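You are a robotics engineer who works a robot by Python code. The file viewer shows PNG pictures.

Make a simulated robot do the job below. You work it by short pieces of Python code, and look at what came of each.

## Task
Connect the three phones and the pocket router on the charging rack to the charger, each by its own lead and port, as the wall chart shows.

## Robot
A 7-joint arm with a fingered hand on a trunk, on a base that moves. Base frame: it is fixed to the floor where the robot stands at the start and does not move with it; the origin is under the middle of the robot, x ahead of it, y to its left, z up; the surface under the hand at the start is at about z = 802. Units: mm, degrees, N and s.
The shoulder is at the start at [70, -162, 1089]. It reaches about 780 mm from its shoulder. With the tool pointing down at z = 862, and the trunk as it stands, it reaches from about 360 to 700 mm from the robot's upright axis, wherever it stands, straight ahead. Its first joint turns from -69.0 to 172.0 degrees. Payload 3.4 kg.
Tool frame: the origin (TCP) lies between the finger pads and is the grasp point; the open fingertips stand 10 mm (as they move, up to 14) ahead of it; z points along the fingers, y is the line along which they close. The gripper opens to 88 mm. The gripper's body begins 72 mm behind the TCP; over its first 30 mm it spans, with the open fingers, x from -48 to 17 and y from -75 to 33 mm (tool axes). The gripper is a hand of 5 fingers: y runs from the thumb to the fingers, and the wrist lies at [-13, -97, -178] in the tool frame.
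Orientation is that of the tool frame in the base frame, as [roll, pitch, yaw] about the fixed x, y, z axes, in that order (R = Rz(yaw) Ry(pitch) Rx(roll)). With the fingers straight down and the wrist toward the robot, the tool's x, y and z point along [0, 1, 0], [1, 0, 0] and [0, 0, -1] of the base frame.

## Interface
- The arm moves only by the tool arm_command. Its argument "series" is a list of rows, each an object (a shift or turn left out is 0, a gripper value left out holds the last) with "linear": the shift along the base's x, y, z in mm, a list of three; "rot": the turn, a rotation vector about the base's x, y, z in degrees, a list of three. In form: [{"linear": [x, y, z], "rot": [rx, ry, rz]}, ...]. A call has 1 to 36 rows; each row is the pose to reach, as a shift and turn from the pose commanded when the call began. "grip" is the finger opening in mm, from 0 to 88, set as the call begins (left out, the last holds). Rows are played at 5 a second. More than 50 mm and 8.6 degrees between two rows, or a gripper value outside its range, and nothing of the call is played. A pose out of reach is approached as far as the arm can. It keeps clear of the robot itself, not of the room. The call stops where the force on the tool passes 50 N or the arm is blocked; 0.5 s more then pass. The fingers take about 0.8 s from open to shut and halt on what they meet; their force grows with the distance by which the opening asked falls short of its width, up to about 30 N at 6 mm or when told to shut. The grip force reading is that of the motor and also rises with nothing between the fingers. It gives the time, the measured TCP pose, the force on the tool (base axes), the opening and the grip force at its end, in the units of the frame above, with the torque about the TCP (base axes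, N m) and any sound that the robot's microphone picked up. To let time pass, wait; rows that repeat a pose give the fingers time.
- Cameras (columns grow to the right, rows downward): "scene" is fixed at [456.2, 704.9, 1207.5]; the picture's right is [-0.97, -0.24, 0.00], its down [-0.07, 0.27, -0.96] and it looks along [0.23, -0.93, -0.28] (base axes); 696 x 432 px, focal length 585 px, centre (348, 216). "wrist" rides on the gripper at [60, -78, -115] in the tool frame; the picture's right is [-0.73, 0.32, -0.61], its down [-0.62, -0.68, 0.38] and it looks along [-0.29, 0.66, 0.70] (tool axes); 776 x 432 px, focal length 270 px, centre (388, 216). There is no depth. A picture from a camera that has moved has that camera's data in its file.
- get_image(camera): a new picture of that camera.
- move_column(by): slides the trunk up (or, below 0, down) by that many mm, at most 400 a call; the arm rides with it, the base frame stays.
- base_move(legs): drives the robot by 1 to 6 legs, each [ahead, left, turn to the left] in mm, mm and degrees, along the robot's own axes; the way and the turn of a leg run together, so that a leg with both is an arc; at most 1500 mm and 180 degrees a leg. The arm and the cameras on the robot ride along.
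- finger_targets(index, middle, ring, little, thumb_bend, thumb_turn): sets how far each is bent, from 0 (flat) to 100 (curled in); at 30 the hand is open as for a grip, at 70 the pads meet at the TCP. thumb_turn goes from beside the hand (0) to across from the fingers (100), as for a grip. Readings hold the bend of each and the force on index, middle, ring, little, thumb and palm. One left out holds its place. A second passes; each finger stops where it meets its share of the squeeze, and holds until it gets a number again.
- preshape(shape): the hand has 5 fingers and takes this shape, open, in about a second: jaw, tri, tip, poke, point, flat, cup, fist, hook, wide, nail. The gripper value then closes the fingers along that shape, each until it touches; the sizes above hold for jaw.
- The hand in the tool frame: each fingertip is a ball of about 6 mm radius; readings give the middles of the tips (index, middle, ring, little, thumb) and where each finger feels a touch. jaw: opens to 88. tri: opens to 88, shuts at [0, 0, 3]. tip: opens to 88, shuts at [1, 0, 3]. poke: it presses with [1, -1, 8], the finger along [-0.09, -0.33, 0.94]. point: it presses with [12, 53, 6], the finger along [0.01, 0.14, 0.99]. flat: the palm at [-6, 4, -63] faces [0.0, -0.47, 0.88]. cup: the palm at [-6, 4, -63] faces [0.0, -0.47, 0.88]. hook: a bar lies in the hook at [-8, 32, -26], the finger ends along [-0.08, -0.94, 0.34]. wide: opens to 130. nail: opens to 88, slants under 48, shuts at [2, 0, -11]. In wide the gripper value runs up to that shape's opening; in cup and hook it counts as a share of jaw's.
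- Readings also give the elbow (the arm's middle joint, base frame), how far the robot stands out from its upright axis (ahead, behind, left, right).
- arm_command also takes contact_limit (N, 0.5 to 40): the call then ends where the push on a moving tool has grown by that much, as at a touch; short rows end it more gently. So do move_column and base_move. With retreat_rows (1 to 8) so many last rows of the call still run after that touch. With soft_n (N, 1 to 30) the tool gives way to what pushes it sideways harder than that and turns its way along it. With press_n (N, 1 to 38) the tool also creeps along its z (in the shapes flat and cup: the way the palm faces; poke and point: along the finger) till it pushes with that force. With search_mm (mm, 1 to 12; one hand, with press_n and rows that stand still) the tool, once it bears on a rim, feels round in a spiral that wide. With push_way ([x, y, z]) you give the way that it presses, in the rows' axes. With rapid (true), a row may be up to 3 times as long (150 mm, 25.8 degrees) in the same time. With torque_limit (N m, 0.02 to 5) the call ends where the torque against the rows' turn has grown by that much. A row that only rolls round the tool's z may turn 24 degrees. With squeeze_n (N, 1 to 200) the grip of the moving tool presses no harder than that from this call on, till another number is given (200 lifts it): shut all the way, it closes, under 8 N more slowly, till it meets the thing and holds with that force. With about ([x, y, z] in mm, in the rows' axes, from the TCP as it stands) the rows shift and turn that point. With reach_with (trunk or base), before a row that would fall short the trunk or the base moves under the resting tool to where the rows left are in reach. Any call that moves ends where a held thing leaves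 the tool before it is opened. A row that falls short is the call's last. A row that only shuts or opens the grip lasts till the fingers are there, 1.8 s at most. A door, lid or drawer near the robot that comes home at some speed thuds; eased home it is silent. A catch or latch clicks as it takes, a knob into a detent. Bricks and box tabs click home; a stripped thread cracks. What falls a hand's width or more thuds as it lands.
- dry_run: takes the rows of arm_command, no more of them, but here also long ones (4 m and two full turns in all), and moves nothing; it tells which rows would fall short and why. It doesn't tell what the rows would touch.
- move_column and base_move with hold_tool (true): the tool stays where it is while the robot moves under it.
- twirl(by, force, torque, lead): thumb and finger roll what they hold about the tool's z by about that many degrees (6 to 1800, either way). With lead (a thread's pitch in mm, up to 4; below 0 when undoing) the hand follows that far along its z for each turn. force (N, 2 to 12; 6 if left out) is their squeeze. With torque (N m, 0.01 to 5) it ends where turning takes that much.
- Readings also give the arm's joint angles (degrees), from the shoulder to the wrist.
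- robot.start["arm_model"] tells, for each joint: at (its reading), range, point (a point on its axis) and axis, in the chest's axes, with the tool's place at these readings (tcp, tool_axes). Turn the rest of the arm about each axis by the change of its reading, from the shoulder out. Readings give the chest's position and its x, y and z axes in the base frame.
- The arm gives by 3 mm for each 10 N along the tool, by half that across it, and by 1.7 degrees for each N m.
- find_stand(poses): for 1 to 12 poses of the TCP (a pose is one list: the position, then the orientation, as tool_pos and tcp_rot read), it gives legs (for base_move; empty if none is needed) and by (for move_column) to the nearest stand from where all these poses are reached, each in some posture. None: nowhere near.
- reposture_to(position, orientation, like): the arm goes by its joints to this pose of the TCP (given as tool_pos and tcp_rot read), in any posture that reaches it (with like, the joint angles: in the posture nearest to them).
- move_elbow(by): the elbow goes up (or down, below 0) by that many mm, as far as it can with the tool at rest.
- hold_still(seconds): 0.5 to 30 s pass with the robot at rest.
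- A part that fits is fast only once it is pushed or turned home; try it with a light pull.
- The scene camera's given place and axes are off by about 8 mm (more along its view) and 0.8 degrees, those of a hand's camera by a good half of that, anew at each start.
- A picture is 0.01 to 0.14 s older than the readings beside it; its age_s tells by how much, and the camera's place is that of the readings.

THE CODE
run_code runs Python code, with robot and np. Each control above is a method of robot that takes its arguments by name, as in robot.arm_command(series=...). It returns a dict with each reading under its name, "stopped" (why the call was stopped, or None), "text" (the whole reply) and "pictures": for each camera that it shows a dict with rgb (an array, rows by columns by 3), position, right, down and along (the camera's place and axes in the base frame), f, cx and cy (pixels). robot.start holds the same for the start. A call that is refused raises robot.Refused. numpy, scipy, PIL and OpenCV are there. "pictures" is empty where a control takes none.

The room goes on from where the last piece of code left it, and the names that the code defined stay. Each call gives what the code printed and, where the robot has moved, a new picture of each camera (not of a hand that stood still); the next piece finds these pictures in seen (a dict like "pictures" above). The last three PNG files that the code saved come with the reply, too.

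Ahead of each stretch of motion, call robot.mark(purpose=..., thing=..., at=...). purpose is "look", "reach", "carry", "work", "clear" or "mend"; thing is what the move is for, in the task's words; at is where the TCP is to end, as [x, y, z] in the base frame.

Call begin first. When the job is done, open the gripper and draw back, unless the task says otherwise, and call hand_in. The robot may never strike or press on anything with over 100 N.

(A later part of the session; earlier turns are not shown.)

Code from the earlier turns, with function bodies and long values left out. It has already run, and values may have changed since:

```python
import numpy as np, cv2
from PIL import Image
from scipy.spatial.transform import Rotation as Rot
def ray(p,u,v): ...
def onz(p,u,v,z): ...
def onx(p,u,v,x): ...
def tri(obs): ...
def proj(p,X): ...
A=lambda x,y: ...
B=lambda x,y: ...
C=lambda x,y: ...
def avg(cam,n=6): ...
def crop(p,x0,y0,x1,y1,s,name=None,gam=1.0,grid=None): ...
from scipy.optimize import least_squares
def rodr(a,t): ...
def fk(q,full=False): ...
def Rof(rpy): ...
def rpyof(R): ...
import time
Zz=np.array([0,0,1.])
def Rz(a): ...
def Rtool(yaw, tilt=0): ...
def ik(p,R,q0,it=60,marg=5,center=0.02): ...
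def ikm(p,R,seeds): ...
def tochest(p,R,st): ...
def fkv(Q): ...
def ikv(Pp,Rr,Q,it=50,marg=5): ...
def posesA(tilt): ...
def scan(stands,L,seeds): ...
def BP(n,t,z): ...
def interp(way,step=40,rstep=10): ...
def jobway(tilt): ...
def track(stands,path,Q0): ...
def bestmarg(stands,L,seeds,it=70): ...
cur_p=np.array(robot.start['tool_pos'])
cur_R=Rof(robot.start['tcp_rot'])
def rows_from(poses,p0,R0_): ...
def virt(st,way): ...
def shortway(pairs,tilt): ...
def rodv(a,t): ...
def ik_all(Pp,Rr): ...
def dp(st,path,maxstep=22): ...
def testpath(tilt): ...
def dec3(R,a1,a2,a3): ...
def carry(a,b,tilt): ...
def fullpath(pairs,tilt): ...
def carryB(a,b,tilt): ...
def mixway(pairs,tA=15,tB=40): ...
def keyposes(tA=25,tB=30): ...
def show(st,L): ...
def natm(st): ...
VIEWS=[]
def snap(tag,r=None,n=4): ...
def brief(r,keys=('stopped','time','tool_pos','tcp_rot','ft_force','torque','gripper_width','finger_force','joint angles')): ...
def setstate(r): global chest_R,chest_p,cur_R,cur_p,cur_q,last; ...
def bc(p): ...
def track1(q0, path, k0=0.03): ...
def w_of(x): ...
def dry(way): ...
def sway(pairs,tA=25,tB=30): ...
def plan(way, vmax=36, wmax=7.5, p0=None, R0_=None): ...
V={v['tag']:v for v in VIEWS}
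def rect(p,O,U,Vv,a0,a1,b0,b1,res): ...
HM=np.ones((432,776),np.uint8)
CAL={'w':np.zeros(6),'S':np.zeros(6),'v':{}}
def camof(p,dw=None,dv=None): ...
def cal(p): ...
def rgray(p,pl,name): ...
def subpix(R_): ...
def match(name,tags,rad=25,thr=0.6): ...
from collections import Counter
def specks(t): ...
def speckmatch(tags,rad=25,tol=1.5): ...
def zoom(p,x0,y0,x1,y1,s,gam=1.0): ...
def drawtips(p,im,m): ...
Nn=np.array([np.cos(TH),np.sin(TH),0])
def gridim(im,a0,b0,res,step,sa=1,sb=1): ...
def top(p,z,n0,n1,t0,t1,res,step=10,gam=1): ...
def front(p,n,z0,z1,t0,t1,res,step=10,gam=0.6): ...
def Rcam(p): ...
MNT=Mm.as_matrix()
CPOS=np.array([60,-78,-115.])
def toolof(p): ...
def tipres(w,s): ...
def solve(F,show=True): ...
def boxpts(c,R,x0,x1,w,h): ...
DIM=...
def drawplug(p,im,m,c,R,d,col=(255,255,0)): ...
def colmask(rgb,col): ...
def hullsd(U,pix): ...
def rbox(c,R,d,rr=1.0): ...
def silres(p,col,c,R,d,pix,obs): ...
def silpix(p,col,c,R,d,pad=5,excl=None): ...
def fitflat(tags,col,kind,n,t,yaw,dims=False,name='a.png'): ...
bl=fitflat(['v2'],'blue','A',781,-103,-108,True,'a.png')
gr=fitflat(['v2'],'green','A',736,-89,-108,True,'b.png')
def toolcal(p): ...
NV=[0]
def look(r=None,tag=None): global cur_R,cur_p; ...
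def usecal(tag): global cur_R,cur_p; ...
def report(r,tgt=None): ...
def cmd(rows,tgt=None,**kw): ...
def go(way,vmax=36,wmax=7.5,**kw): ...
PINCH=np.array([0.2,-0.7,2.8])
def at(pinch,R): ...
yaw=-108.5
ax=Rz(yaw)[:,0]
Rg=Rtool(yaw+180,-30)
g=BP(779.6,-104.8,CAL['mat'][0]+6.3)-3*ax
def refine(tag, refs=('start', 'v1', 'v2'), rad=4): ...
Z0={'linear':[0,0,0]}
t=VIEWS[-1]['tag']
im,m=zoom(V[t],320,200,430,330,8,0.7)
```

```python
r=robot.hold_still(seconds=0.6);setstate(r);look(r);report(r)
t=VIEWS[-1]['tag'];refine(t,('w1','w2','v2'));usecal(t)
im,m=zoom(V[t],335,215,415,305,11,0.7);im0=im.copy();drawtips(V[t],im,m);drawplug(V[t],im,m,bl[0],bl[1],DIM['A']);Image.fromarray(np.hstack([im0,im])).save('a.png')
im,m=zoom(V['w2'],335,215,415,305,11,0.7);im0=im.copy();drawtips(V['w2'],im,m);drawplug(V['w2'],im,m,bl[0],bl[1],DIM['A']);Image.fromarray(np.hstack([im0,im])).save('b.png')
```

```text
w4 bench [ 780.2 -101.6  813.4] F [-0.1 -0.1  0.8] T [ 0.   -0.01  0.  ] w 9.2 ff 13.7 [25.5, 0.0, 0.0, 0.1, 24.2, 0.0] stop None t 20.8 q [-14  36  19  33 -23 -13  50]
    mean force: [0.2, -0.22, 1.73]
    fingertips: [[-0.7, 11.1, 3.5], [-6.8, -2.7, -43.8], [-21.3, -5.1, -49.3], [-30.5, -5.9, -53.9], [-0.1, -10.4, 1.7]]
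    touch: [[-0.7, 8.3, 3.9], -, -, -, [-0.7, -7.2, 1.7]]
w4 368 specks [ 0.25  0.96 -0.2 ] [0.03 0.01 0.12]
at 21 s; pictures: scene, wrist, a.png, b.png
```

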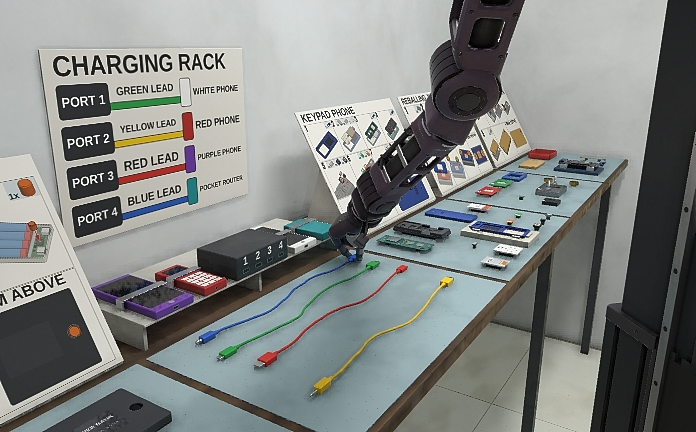

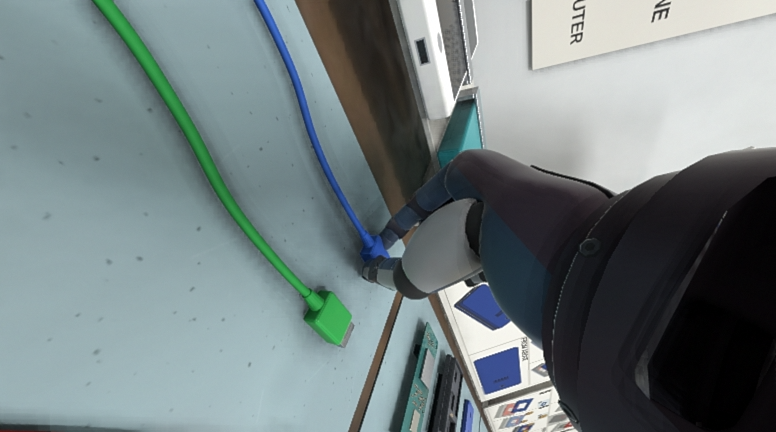

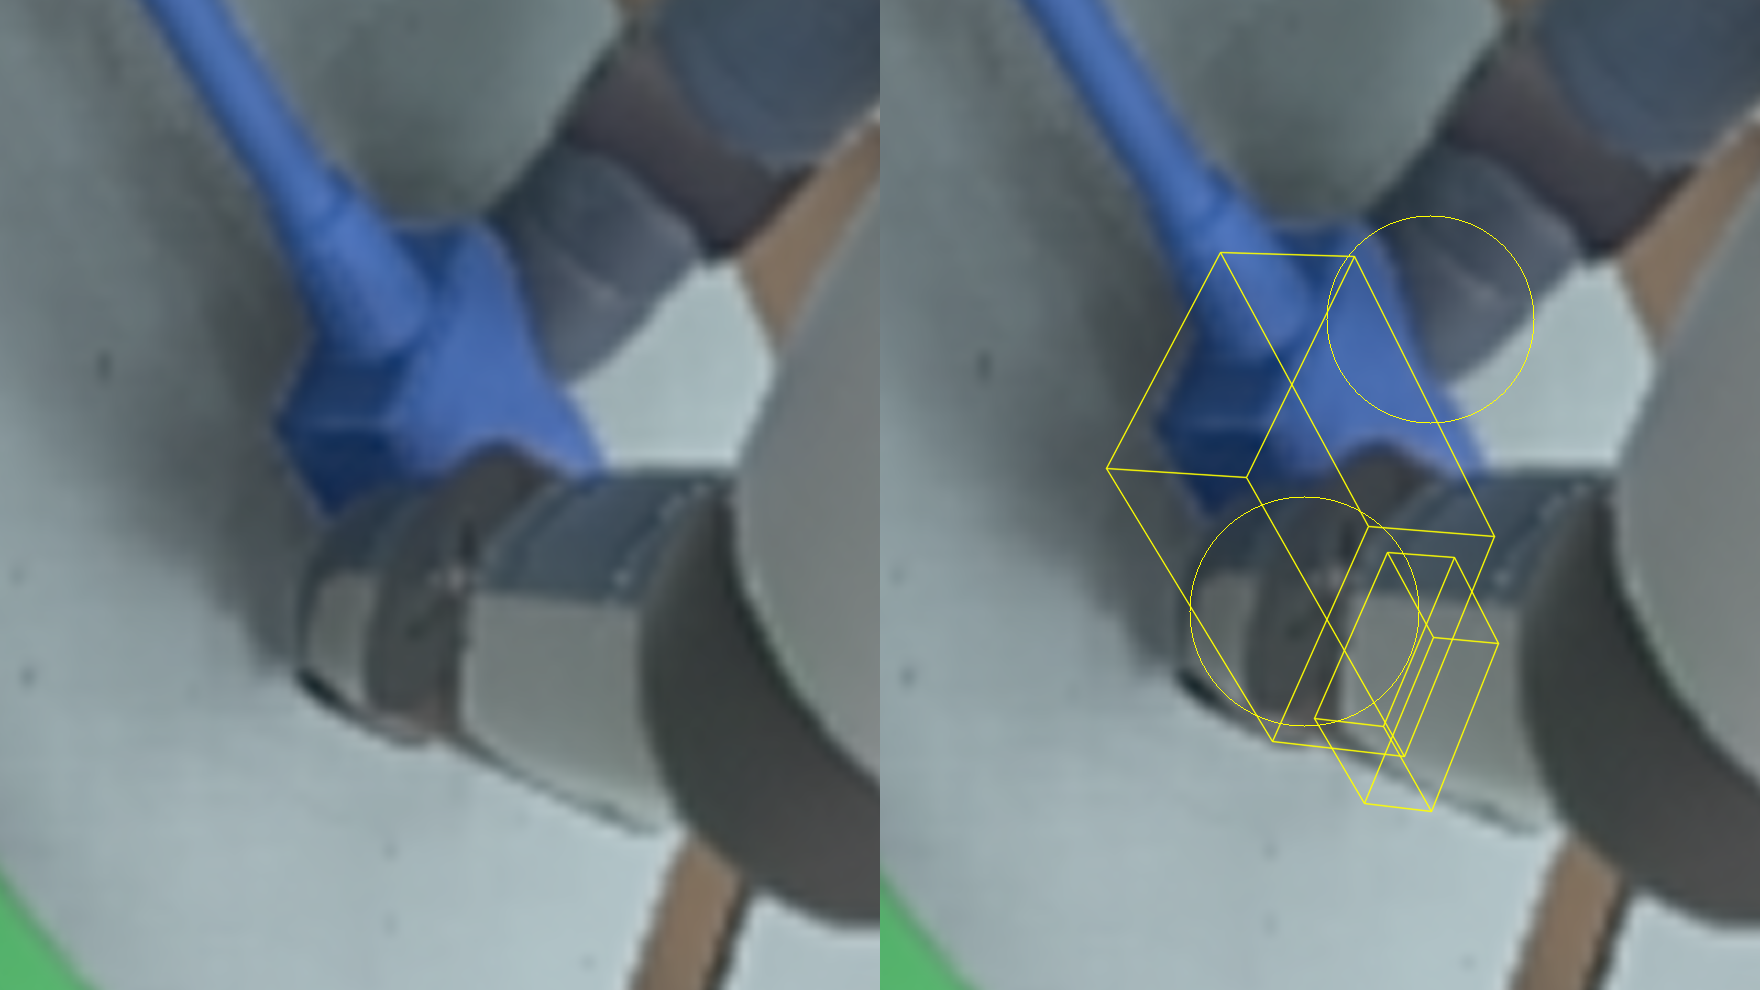

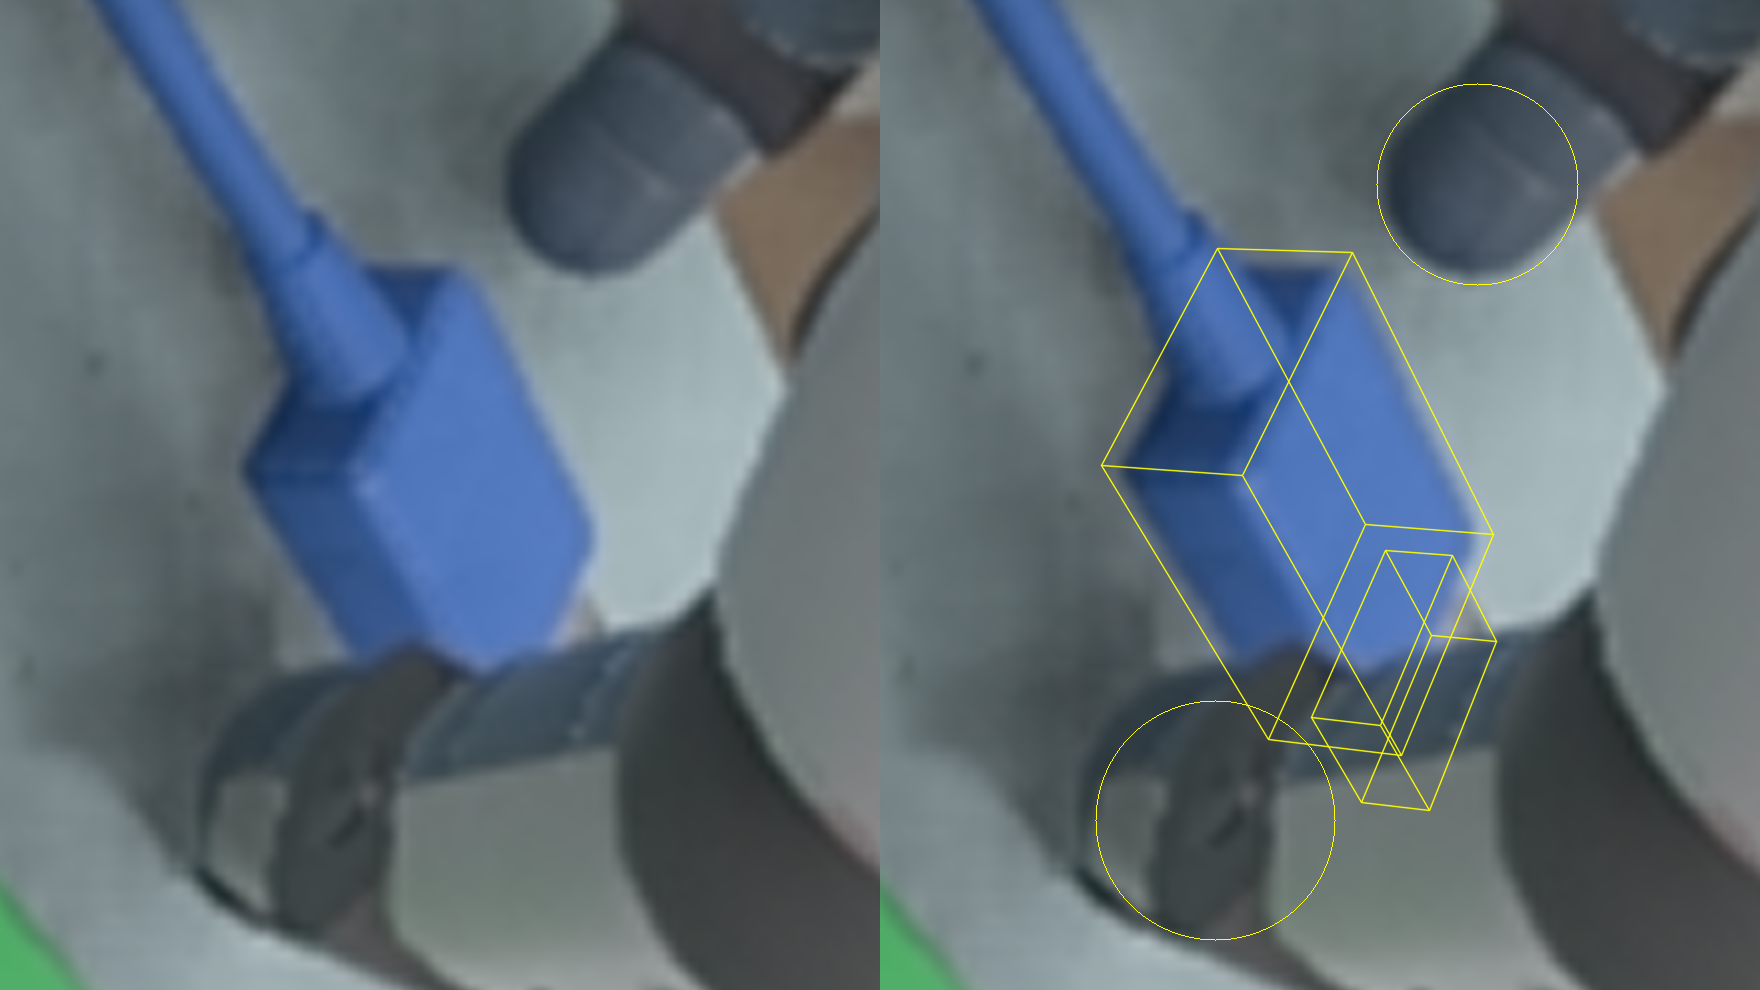

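```python
YB=162.26;YA=-17.74
SOCK={'p1':[835,151.5,853.5],'p2':[835,121.3,853.5],'p3':[835,91,853.5],'p4':[835,61,853.5],'white':[835,-12,847.6],'router':[835,-96.5,849],'redph':[835,219,848.3],'purple':[835,298.5,847.7]}
Rb=Rtool(YB,-30)
p0=cur_p+cur_R@PINCH
robot.mark(purpose='carry',thing='blue lead',at=[float(x) for x in BP(818,61,858)])
r=go([at(p0+16*Zz-2*Nn,cur_R),at(BP(755,-30,858),Rtool(112,-30)),at(BP(765,61,857),Rb)],vmax=25,wmax=7)
t=VIEWS[-1]['tag']
im,m=zoom(V[t],335,215,415,305,11,0.7);im0=im.copy();drawtips(V[t],im,m);Image.fromarray(np.hstack([im0,im])).save('a.png')
Image.fromarray(np.vstack([front(V[x],835,830,890,-30,200,0.16) for x in(t,'v1')])).save('b.png')
```

```text
w5 err [-0.9 -1.9 -0.3] [ 0.  -0.2  0.3] bench [762.9  59.8 859.2] F [0.4 0.2 0. ] T [-0.02  0.04  0.01] w 10.6 ff 13.7 [12.9, 0.1, 0.0, 0.1, 12.9, 0.0] stop None t 24.4 q [-31  46   6  54 -35  39  22]
    fingertips: [[0.9, 12.7, 3.1], [-6.4, -2.3, -49.7], [-21.6, -3.9, -55.4], [-31.0, -5.2, -58.5], [2.1, -11.6, 2.3]]
    touch: [[1.8, 9.2, 2.5], -, -, -, [1.6, -6.9, 2.0]]
    joints allow a turn about the tool's z of: [210.0, -180.0]
at 25 s; pictures: scene, wrist, a.png, b.png
```

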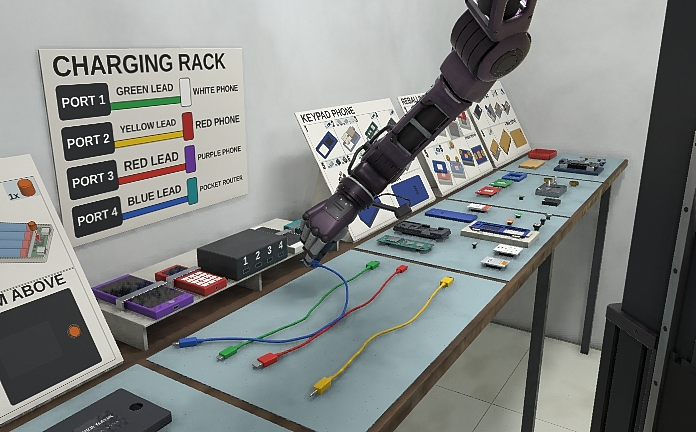

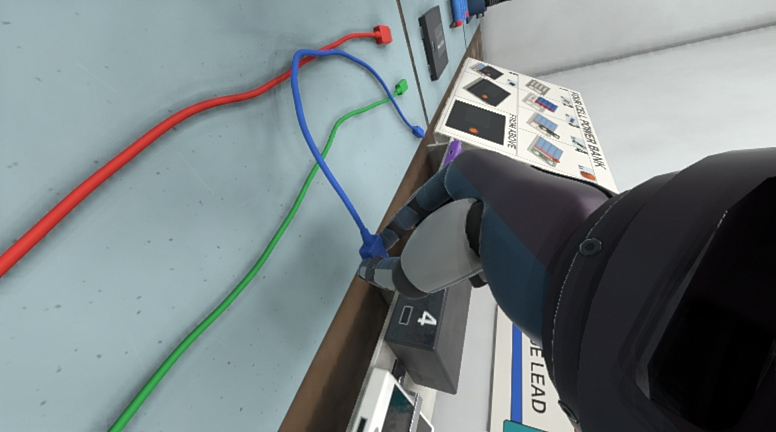

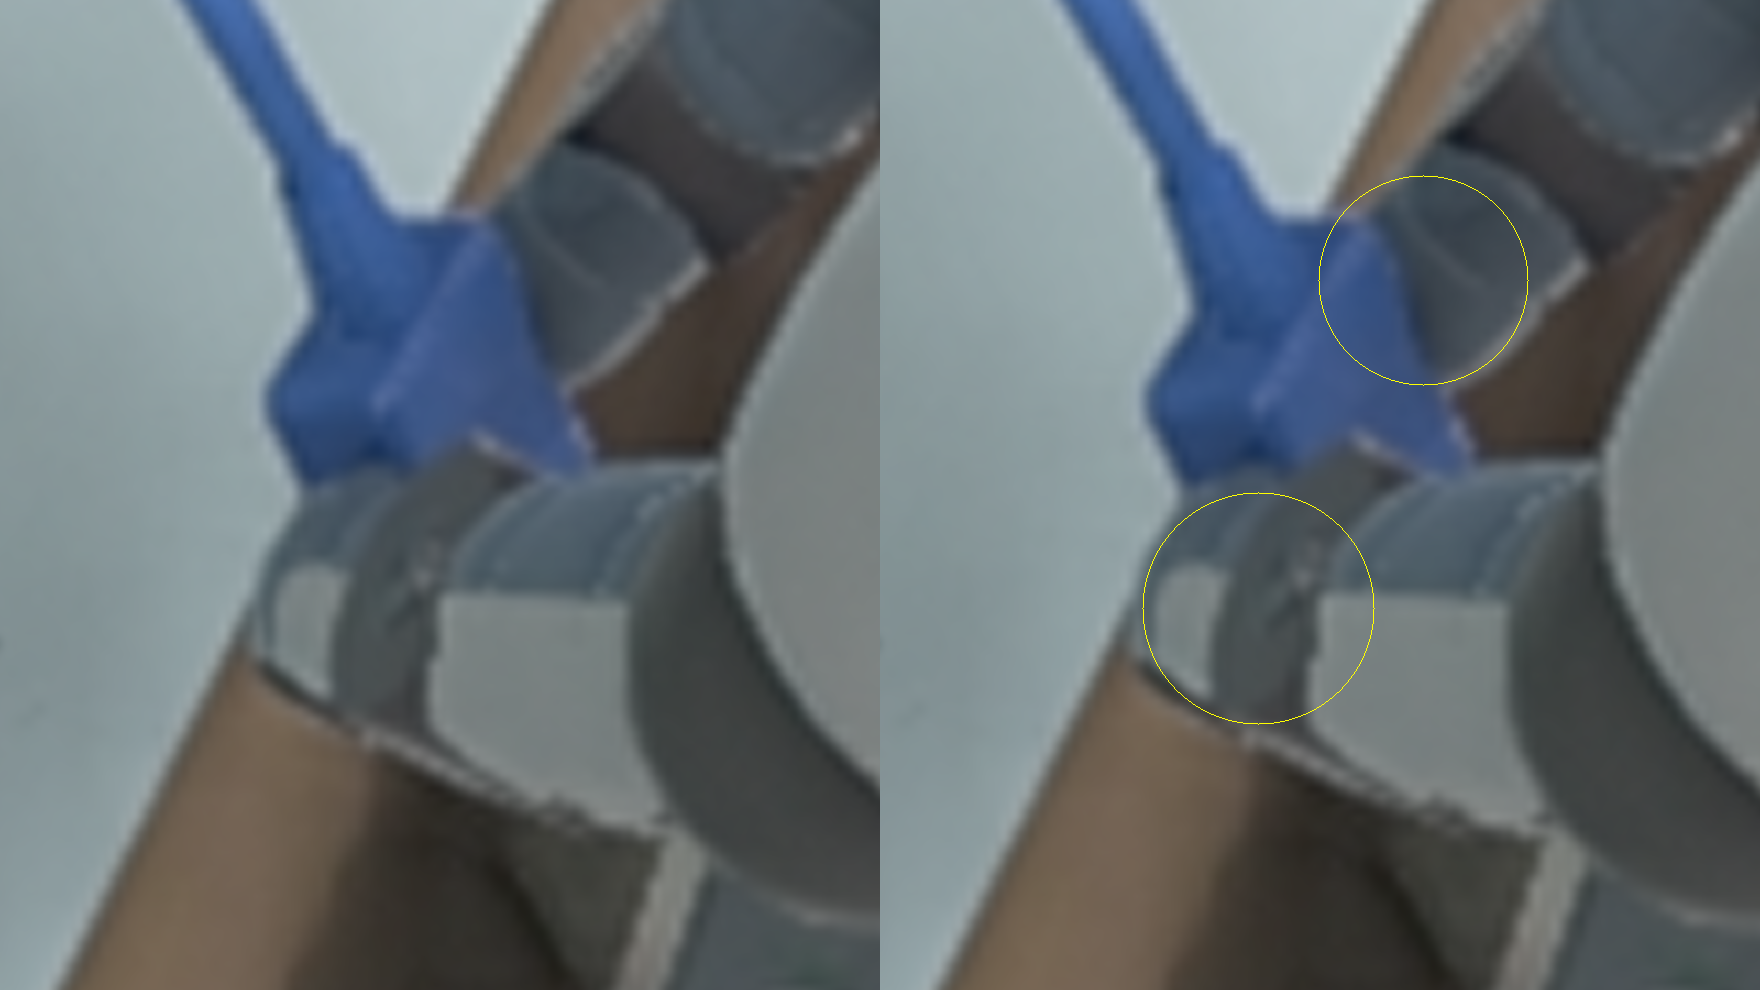

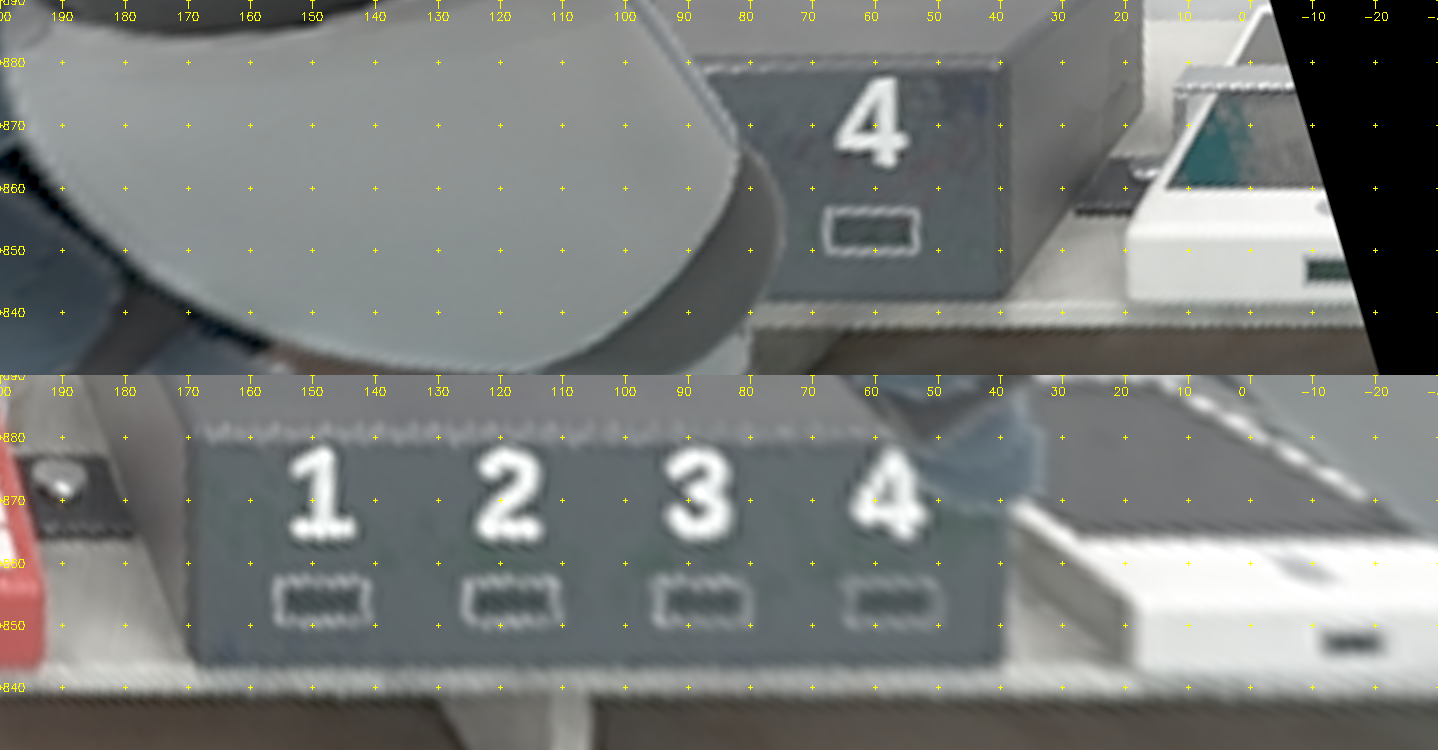

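```python
cv2.fillPoly(HM,[np.array([(350,255),(375,222),(400,240),(400,300),(350,290)],np.int32)],0)
refine('w5',('start','v1','v2','w2'))
Fs=speckmatch(['start','v1','v2','w1','w2','w5','base','col','S'],3,1.0);print(Counter(tuple(f['ob']) for f in Fs).most_common(30))
SVP=(0.7,0.07)
Fc=match('chart',['v1','v2','w1','w2','base','start','col','S'],8,0.8)
_=solve(Fs+Fc);usecal('w5')
Image.fromarray(np.vstack([front(V[x],834,838,882,-30,170,0.13,10,0.5) for x in('w5','v1','S')])).save('b.png')
```

```text
w5 216 specks [1.18 0.19 0.3 ] [ 0.12 -0.1   0.04]
[(('w1', 'w2'), 125), (('v2', 'w1'), 107), (('v2', 'w2'), 103), (('v1', 'w5'), 70), (('v2', 'w5'), 70), (('start', 'S'), 66), (('start', 'v1'), 60), (('w1', 'w5'), 59), (('w2', 'w5'), 56), (('base', 'col'), 40), (('start', 'w5'), 25), (('v1', 'S'), 24), (('start', 'col'), 19), (('v1', 'v2'), 18), (('start', 'v2'), 14), (('start', 'w1'), 9), (('base', 'S'), 9), (('start', 'w2'), 8), (('v1', 'w1'), 7), (('v1', 'w2'), 7)]
w [  2.86   4.3  -11.38  -0.3   -0.01  -0.19] [0.28 0.28 0.46 0.05 0.04 0.04]
S [-4.95 -3.36  6.1  -0.14 -0.38 -0.46] [1.09 0.69 0.89 0.03 0.06 0.03]
mat 802.16 0.45 chart [1052.38   -0.26]
tips [-0.5  1.   0.8  0.5 -0.1  0.9  0.5 -4.   0.7 -0.7 -1.5 -0.4  0.5 -0.4  0.5 -0.2]
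  S 270 0.05 None
  base 57 0.11 [-0.42 -0.44  0.02 -0.04  0.02 -0.  ]
  col 115 0.08 [ 0.01 -0.05  0.31 -0.01 -0.01 -0.01]
  start 323 0.11 [-0.95  0.73  0.43  0.01 -0.01  0.09]
  v1 266 0.11 [ 0.64 -1.19 -0.32  0.04  0.01 -0.05]
  v2 324 0.1 [-0.17  0.35 -0.31  0.01 -0.01 -0.02]
  w1 314 0.07 [-0.43  0.23  0.59  0.07  0.02  0.  ]
  w2 305 0.07 [ 0.69  0.78 -0.49 -0.07  0.01 -0.04]
  w5 280 0.09 [ 0.69 -0.65  0.32  0.08 -0.04  0.03]
at 25 s; pictures: b.png
```

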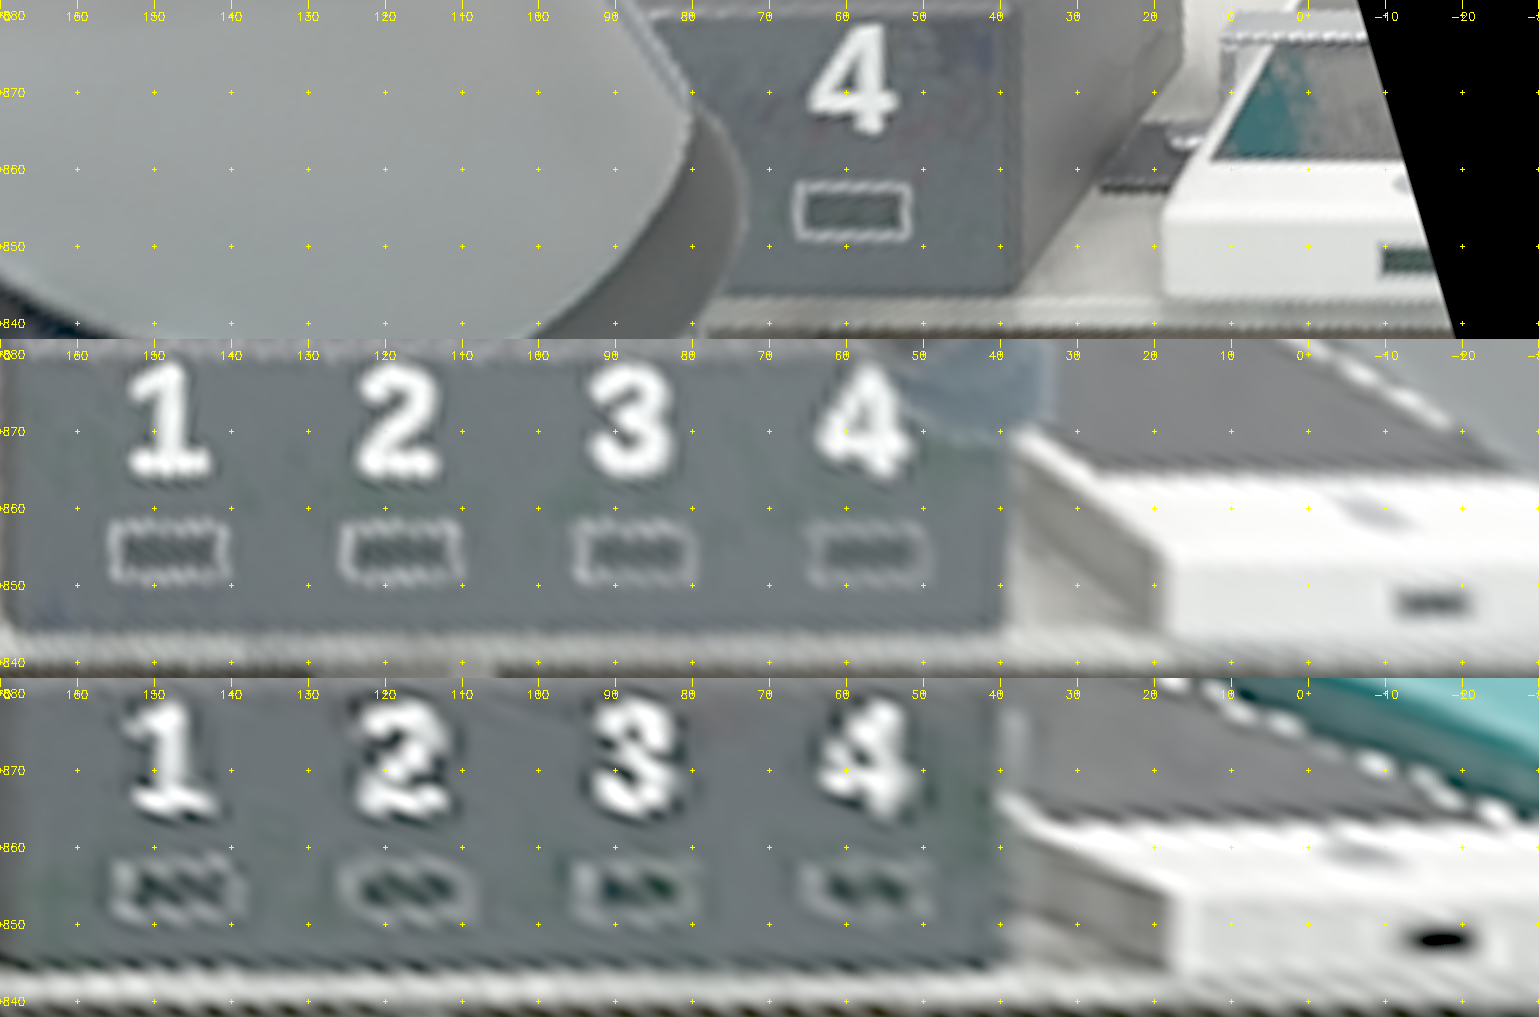

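```python
YB=162.0;YA=-18.0
SOCK.update(p4=[832.5,58.4,855.15],p3=[832.6,88.5,855.15],p2=[832.8,118.7,855.15],p1=[832.9,148.8,855.15])
def sdf_parts(q,d):
    rr=d.get('rr',1.0);a=np.abs(q)-(np.array([d['L'],d['W'],d['H']])/2-rr)
    body=np.linalg.norm(np.maximum(a,0),axis=-1)+np.minimum(a.max(-1),0)-rr
    s=-(q[...,0]+d['L']/2);rad=np.hypot(q[...,1],q[...,2]);sl=d.get('sl',10.);r0=d.get('r0',3.0);r1=d.get('r1',2.2)
    cone=np.maximum(rad-(r0+(r1-r0)*np.clip(s/sl,0,1)),np.maximum(-s-1,s-sl))
    cab=np.maximum(rad-d.get('rc',1.75),np.maximum(-s,s-30))
    x=q[...,0]-d['L']/2
    if d.get('round'):tip=np.maximum(rad-d['w']/2,np.maximum(-x-1,x-d['l']))
    else:tip=np.maximum(np.maximum(np.abs(q[...,1])-d['w']/2,np.abs(q[...,2])-d['h']/2),np.maximum(-x-1,x-d['l']))
    return np.minimum(body,np.minimum(cone,cab)),tip
def render(o,dirs,c,R,d):
    ol=(o-c)@R;dl=dirs@R;t=np.full(len(dl),np.linalg.norm(ol)-32.);mind=np.full(len(dl),9.);tm=t.copy()
    for i in range(46):
        s=np.minimum(*sdf_parts(ol+dl*t[:,None],d));u=s<mind;mind[u]=s[u];tm[u]=t[u];t=t+np.maximum(s,0.0)+np.where(s>0.02,0.05,0)
    q=ol+dl*tm[:,None];b,tp=sdf_parts(q,d)
    nr=np.stack([sdf_parts(q+0.15*e,d)[0]-sdf_parts(q-0.15*e,d)[0] for e in np.eye(3)],-1);nr/=np.linalg.norm(nr,axis=1)[:,None]+1e-9
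    hit=np.clip(1-mind/0.12,0,1);return hit*(b<=tp),hit*(b>tp),nr
def fitrender(tag,col,d,c0,R0_,excl=(),free=(1,1,1,1,1,1),dims=(),prior=None,name='a.png',back=5,zs=11,ss=3,metal=True):
    p=V[tag];o,Rc=camof(p);cc=cal(p)
    U=np.array([proj(cc,x) for x in np.vstack([boxpts(c0,R0_,-d['L']/2,d['L']/2,d['W'],d['H']),boxpts(c0,R0_,-d['L']/2-back-4,d['L']/2+d['l'],5,5)])])
    x0,y0=np.floor(U.min(0)-7).astype(int);x1,y1=np.ceil(U.max(0)+7).astype(int)
    xs,ys=np.meshgrid(x0+(np.arange((x1-x0)*ss)+.5)/ss,y0+(np.arange((y1-y0)*ss)+.5)/ss)
    dirs=np.c_[(xs.ravel()-388)/p['f'],(ys.ravel()-216)/p['f'],np.ones(xs.size)]@Rc.T;dirs/=np.linalg.norm(dirs,axis=1)[:,None]
    img=np.asarray(p['rgb'])[y0:y1,x0:x1].astype(float);H,Wd=img.shape[:2];gx,gy=np.meshgrid(np.arange(x0,x1)+.5,np.arange(y0,y1)+.5)
    use=(hullsd(U,np.c_[gx.ravel(),gy.ravel()])<4).reshape(H,Wd)
    for poly in excl:
        m_=np.zeros((H*4,Wd*4),np.uint8);cv2.fillPoly(m_,[np.round((np.array(poly)-[x0,y0])*4).astype(np.int32)],1);use&=cv2.resize(m_.astype(np.float32),(Wd,H),interpolation=cv2.INTER_AREA)<0.05
    down=lambda a:cv2.resize(cv2.GaussianBlur(a.reshape(H*ss,Wd*ss).astype(np.float32),(0,0),0.45*ss),(Wd,H),interpolation=cv2.INTER_AREA)
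    al=colmask(img,col);bgm=(cv2.dilate((al>0.75).astype(np.uint8),np.ones((5,5),np.uint8))==0)&(use|(hullsd(U,np.c_[gx.ravel(),gy.ravel()])>=4).reshape(H,Wd))
    for poly in excl:
        m_=np.zeros((H,Wd),np.uint8);cv2.fillPoly(m_,[np.round(np.array(poly)-[x0,y0]).astype(np.int32)],1);bgm&=m_==0
    bg=np.stack([cv2.GaussianBlur(img[...,k]*bgm,(0,0),1.3)+1e-4*cv2.GaussianBlur(img[...,k]*bgm,(0,0),6) for k in range(3)],-1)/(cv2.GaussianBlur(bgm*1.,(0,0),1.3)+1e-4*cv2.GaussianBlur(bgm*1.,(0,0),6)+1e-12)[...,None]
    fr=np.where(free)[0]
    def un(x):
        v=np.zeros(6);v[fr]=x[:len(fr)];dd=dict(d);dd.update(dict(zip(dims,x[len(fr):])))
        return c0+R0_@v[:3],R0_@Rot.from_rotvec(np.radians(v[3:])).as_matrix(),dd
    def model(x):
        a,tp,nr=render(o,dirs,*un(x));A_=down(a)
        Bs=np.stack([A_]+[down(a*nr[:,k]) for k in range(3)]+[down(a*nr[:,k]**2) for k in range(2)],-1)
        Y=img-(1-A_)[...,None]*bg;co=np.linalg.solve(Bs[use].T@Bs[use]+1e-3*np.eye(6),Bs[use].T@Y[use])
        return Bs@co+(1-A_)[...,None]*bg
    def fun(x):
        e=(model(x)-img)[use]/6;n2=(e**2).sum(1);e=e*np.sqrt(np.log1p(n2/6)*6/(n2+1e-9))[:,None]*0.5
        return np.r_[e.ravel(),prior(*un(x)) if prior else []]
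    x=np.r_[np.zeros(len(fr)),[d[k] for k in dims]];st=np.r_[np.array([.15,.15,.15,1,1,1])[fr],[.15]*len(dims)]
    for it in range(9):
        f0=fun(x);J=np.stack([(fun(x+s*e)-fun(x-s*e))/(2*s) for s,e in zip(st,np.eye(len(x)))],1);Hs=J.T@J;dx=-np.linalg.solve(Hs+np.diag(1e-3/st**2),J.T@f0)
        cs=[(fun(x+k*dx)**2).sum() for k in(0,.5,1,2,4)];k=(0,.5,1,2,4)[int(np.argmin(cs))];x=x+k*dx
        if k==0 or np.abs(k*dx/st).max()<0.1:break
    print(tag,'fit',x,'sd',np.sqrt(np.diag(np.linalg.inv(Hs))),'cost',round(min(cs)),use.sum())
    if name:
        a=cv2.resize(img,None,fx=zs,fy=zs,interpolation=cv2.INTER_CUBIC);b=cv2.resize(np.where(use[...,None],model(x),img*0.4),None,fx=zs,fy=zs,interpolation=cv2.INTER_CUBIC)
        a=np.clip(a*1.3,0,255).astype(np.uint8);b=np.clip(b*1.3,0,255).astype(np.uint8);a2=a.copy()
        drawplug(p,a2,lambda uv:(int((uv[0]-x0)*zs),int((uv[1]-y0)*zs)),*un(x));Image.fromarray(np.hstack([a,b,a2])).save(name)
    return un(x)
t0=time.time()
A0=dict(L=23,W=15,H=8,l=8.5,w=12,h=4.5,rr=1.,r0=3.,r1=2.2,sl=10.,rc=1.75)
zf=lambda c,R,d:np.array([(c[2]-d['H']/2-CAL['mat'][0])/0.1])
c_=gr[0].copy();c_[2]=CAL['mat'][0]+4
g1=fitrender('v2','green',A0,c_,gr[1],free=(1,1,1,0,0,1),dims=('L','W','H','rr','r0','r1'),prior=zf,name='a.png',zs=8);print(time.time()-t0)
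g2=fitrender('w1','green',A0,c_,gr[1],free=(1,1,1,0,0,1),dims=('L','W','H','rr','r0','r1'),prior=zf,name='b.png',zs=8)
```

```text
v2 fit [ 1.07 -0.    0.25  0.1  24.17 15.71  8.42  1.75  3.19  2.02] sd [0.09 0.05 0.1  0.08 0.08 0.05 0.09 0.08 0.05 0.04] cost 867 1967
43.924758434295654
w1 fit [ 1.2   0.    0.16  0.24 24.38 15.95  8.31  1.91  3.29  1.93] sd [0.09 0.04 0.08 0.06 0.07 0.04 0.06 0.05 0.03 0.03] cost 1369 2862
at 25 s; pictures: a.png, b.png
```

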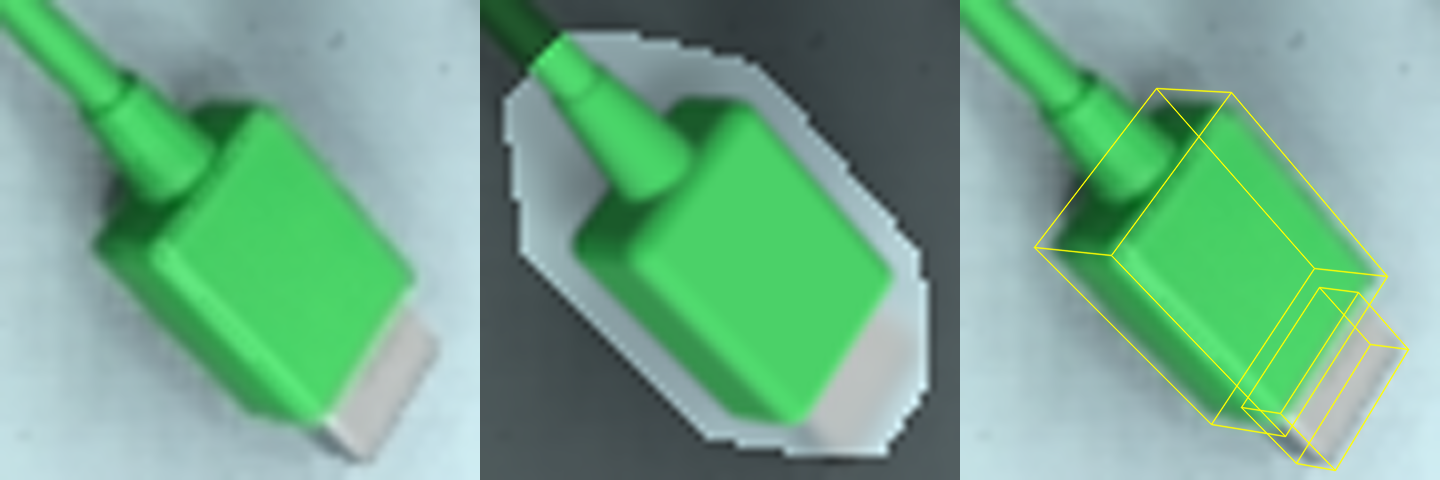

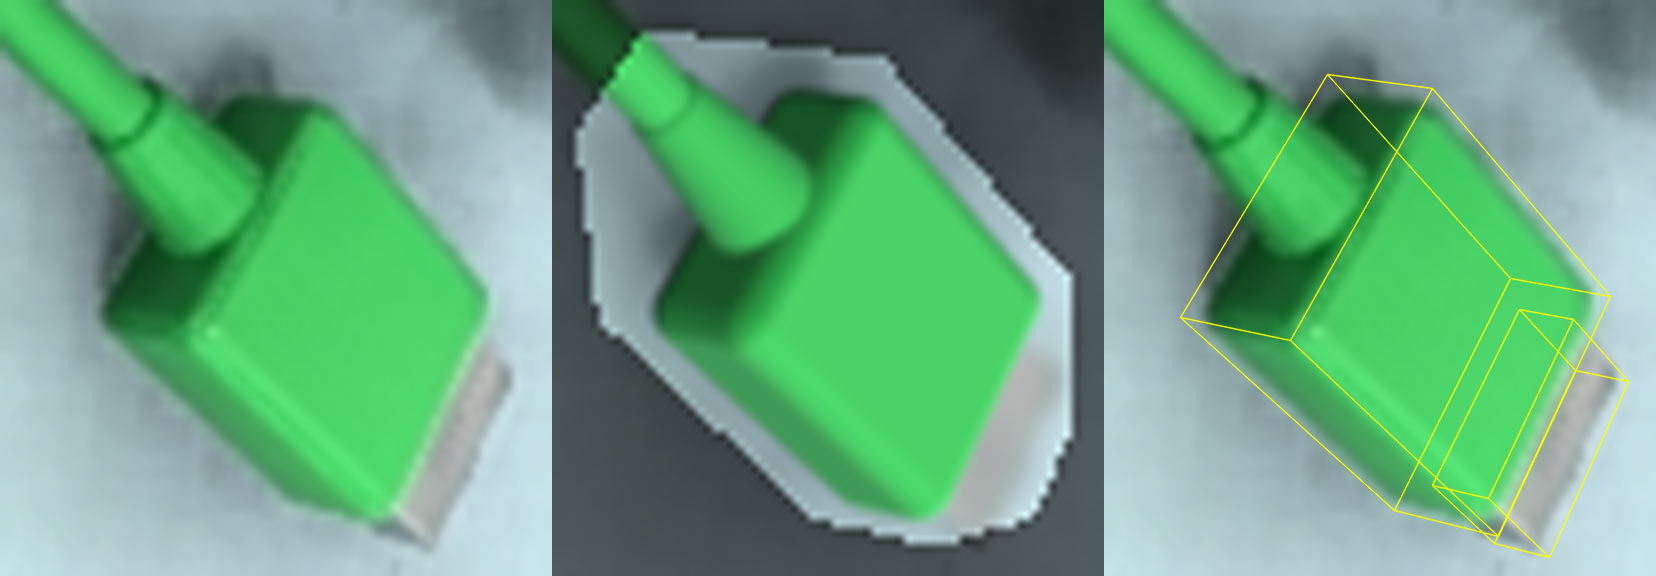

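```python
DIM['A']=dict(L=24.2,W=15.8,H=8.3,l=7.8,w=12,h=4.5,rr=1.8,r0=3.2,r1=2.0,sl=10.,rc=1.75)
def render(o,dirs,c,R,d):
    ol=((o-c)@R).astype(np.float32);dl=(dirs@R).astype(np.float32);n=len(dl);t=np.full(n,np.linalg.norm(ol)-36.,np.float32);mind=np.full(n,9.,np.float32);tm=t.copy();I=np.arange(n);tmax=np.linalg.norm(ol)+26
    for i in range(50):
        s=np.minimum(*sdf_parts(ol+dl[I]*t[I,None],d));u=s<mind[I];mind[I[u]]=s[u];tm[I[u]]=t[I[u]];t[I]+=np.maximum(s,0.0)+0.05
        I=I[(s>0.005)&(t[I]<tmax)]
        if len(I)==0:break
    hit=np.clip(1-mind/0.12,0,1);K=np.where(hit>0)[0];q=ol+dl[K]*tm[K,None];b,tp=sdf_parts(q,d);nr=np.zeros((n,3));isb=np.zeros(n)
    g_=np.stack([sdf_parts(q+0.15*e,d)[0]-sdf_parts(q-0.15*e,d)[0] for e in np.eye(3)],-1);nr[K]=g_/(np.linalg.norm(g_,axis=1)[:,None]+1e-9);isb[K]=b<=tp
    return hit*isb,hit*(1-isb),nr
zp=lambda pts,o=(335,215),s=11:[(o[0]+x/s,o[1]+y/s) for x,y in pts]
thumb=zp([(285,490),(350,462),(405,462),(470,418),(525,450),(560,470),(600,452),(720,450),(1100,450),(1100,1200),(200,1200),(235,640)])
index=zp([(492,205),(508,262),(520,335),(552,412),(600,410),(1100,200),(1100,0),(600,0)])
def heldprior(tag,sy=0.4):
    p=V[tag];tp,tR=toolcal(p);tips=p['tips'];a=tp+tR@tips[0];b=tp+tR@tips[4];mid=(a+b)/2
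    return lambda c,R,d:np.array([((mid-c)@R[:,1])/sy])
def heldinfo(tag,c,R,d):
    p=V[tag];tp,tR=toolcal(p);tips=p['tips']
    print('finger balls in plug axes',((tp+tR@tips[0]-c)@R).round(1),((tp+tR@tips[4]-c)@R).round(1))
    e=Rot.from_matrix(Rz(YA).T@R).as_euler('xyz',degrees=True);tip=c+R[:,0]*(d['L']/2+d['l'])
    print('roll,pitch(+nose down),yaw vs rack',e.round(1),'tip',bc(tip).round(1));return tR.T@(tip-tp),tR.T@R
pin=cur_p+cur_R@PINCH;R0p=Rz(YA);c0=pin+R0p@np.array([3,0,-2.5]);t0=time.time()
h=fitrender('w5','blue',DIM['A'],c0,R0p,excl=(thumb,index),prior=heldprior('w5'),name='a.png',zs=12);print(time.time()-t0)
TIPT,RPT=heldinfo('w5',*h)
```

```text
w5 fit [-2.12  0.49  0.4   0.23 -1.52 -6.81] sd [0.16 0.17 0.17 0.57 0.41 0.45] cost 415 785
18.00243043899536
finger balls in plug axes [-3.  12.7  1.5] [ -1.3 -11.6   1.6]
roll,pitch(+nose down),yaw vs rack [ 0.3 -1.5 -6.8] tip [785.6  56.9 855.5]
at 25 s; pictures: a.png
```

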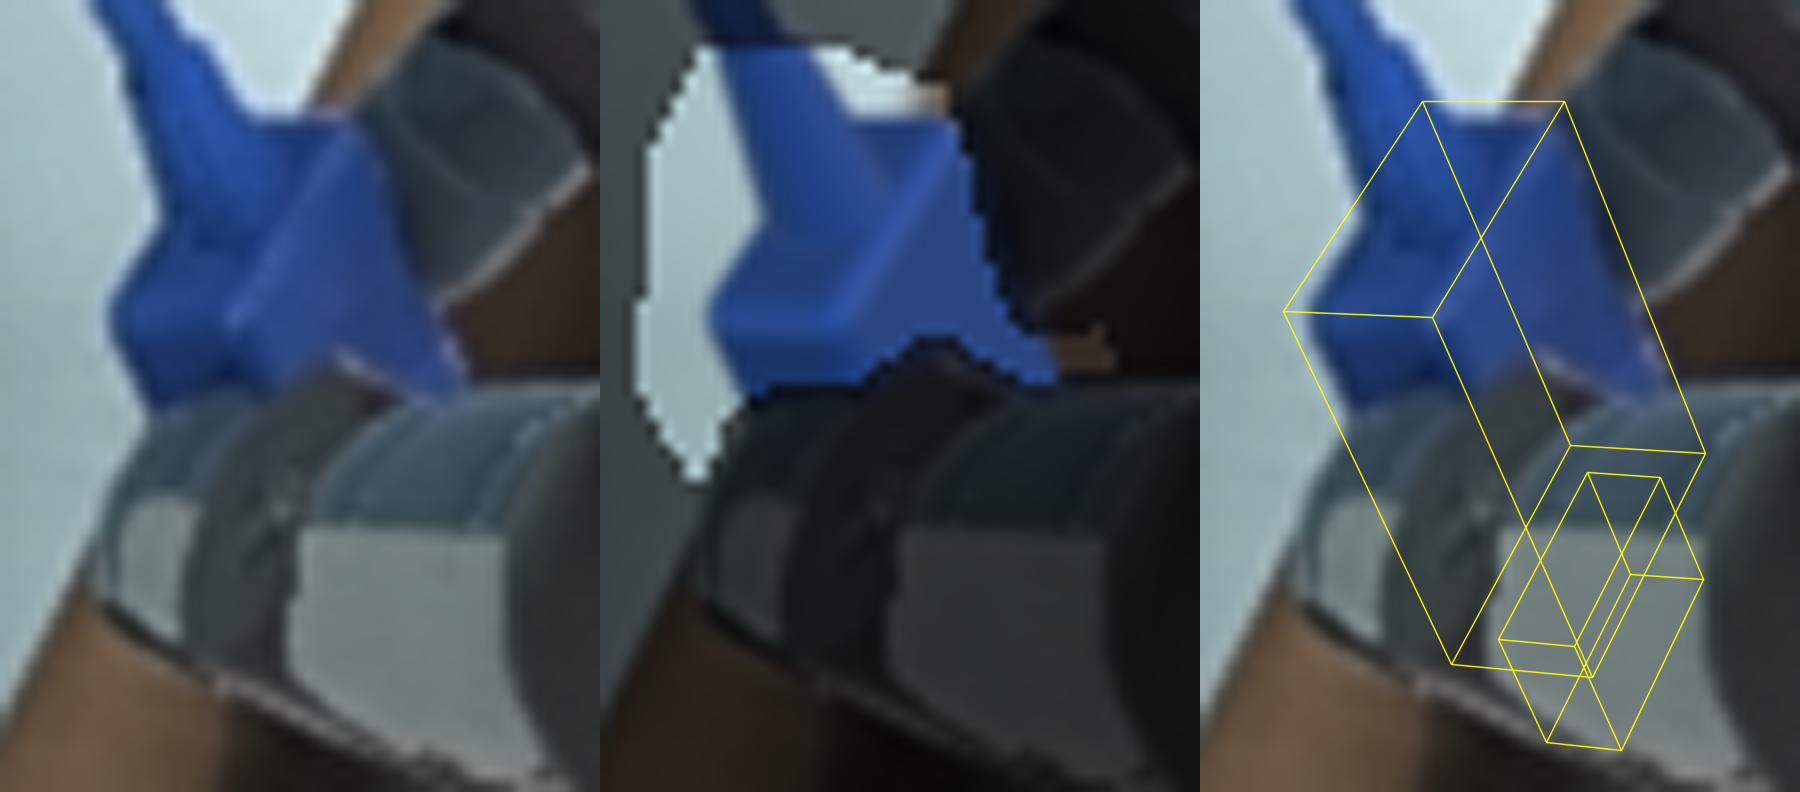

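```python
def plugto(tip,yaw=YA,pitch=0,roll=0):
    Rp=Rz(yaw)@Rot.from_euler('xy',[roll,pitch],degrees=True).as_matrix();R=Rp@RPT.T;return (tip-R@TIPT,R)
NR=Rz(YA)[:,0];TR=Rz(YA)[:,1]
s4=BP(*SOCK['p4'])
r=go([plugto(s4-7*NR)],vmax=14,wmax=3)
t=VIEWS[-1]['tag'];refine(t,('start','v1','v2','w2','w5'));usecal(t)
def guess(d): 
    R=cur_R@RPT;return cur_p+cur_R@TIPT-R[:,0]*(d['L']/2+d['l']),R
h=fitrender(t,'blue',DIM['A'],*guess(DIM['A']),excl=(thumb,index),prior=heldprior(t),name='a.png',zs=12)
TIPT,RPT=heldinfo(t,*h);print(SOCK['p4'])
Image.fromarray(front(V[t],832.5,838,882,-30,170,0.13,10,0.5)).save('b.png')
Sx=avg('scene');Image.fromarray(top(Sx,805,520,860,-160,400,0.4,20)).save('c.png')
```

```text
w6 err [ 0.7  1.6 -0.6] [-0.1  0.1 -0.1] bench [804.2  60.1 859.2] F [ 0.4 -0.5 -0.1] T [ 0.   -0.01  0.  ] w 11.3 ff 13.6 [12.6, 0.1, 0.0, 0.0, 12.6, 0.0] stop None t 26.0 q [-10  49  -4  28 -40  56  18]
    fingertips: [[0.2, 10.6, 3.2], [-6.4, -2.3, -49.7], [-21.6, -3.9, -55.4], [-31.0, -5.2, -58.5], [-2.2, -9.7, 2.0]]
    touch: [[0.0, 9.3, 3.4], -, -, -, [-0.5, -6.2, 2.0]]
    joints allow a turn about the tool's z of: [340.0, -180.0]
w6 307 specks [-0.01 -1.08  0.49] [-0.08 -0.01  0.02]
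w6 fit [ 0.32  0.27  1.   -4.72 -1.67 11.42] sd [0.25 0.28 0.26 0.85 0.87 0.79] cost 671 914
finger balls in plug axes [-0.2 10.5  1.7] [-0.1 -9.9  2.1]
roll,pitch(+nose down),yaw vs rack [-5.1 -1.1 11.4] tip [826.1  63.1 856.3]
[832.5, 58.4, 855.15]
at 26 s; pictures: scene, wrist, a.png, b.png, c.png
```

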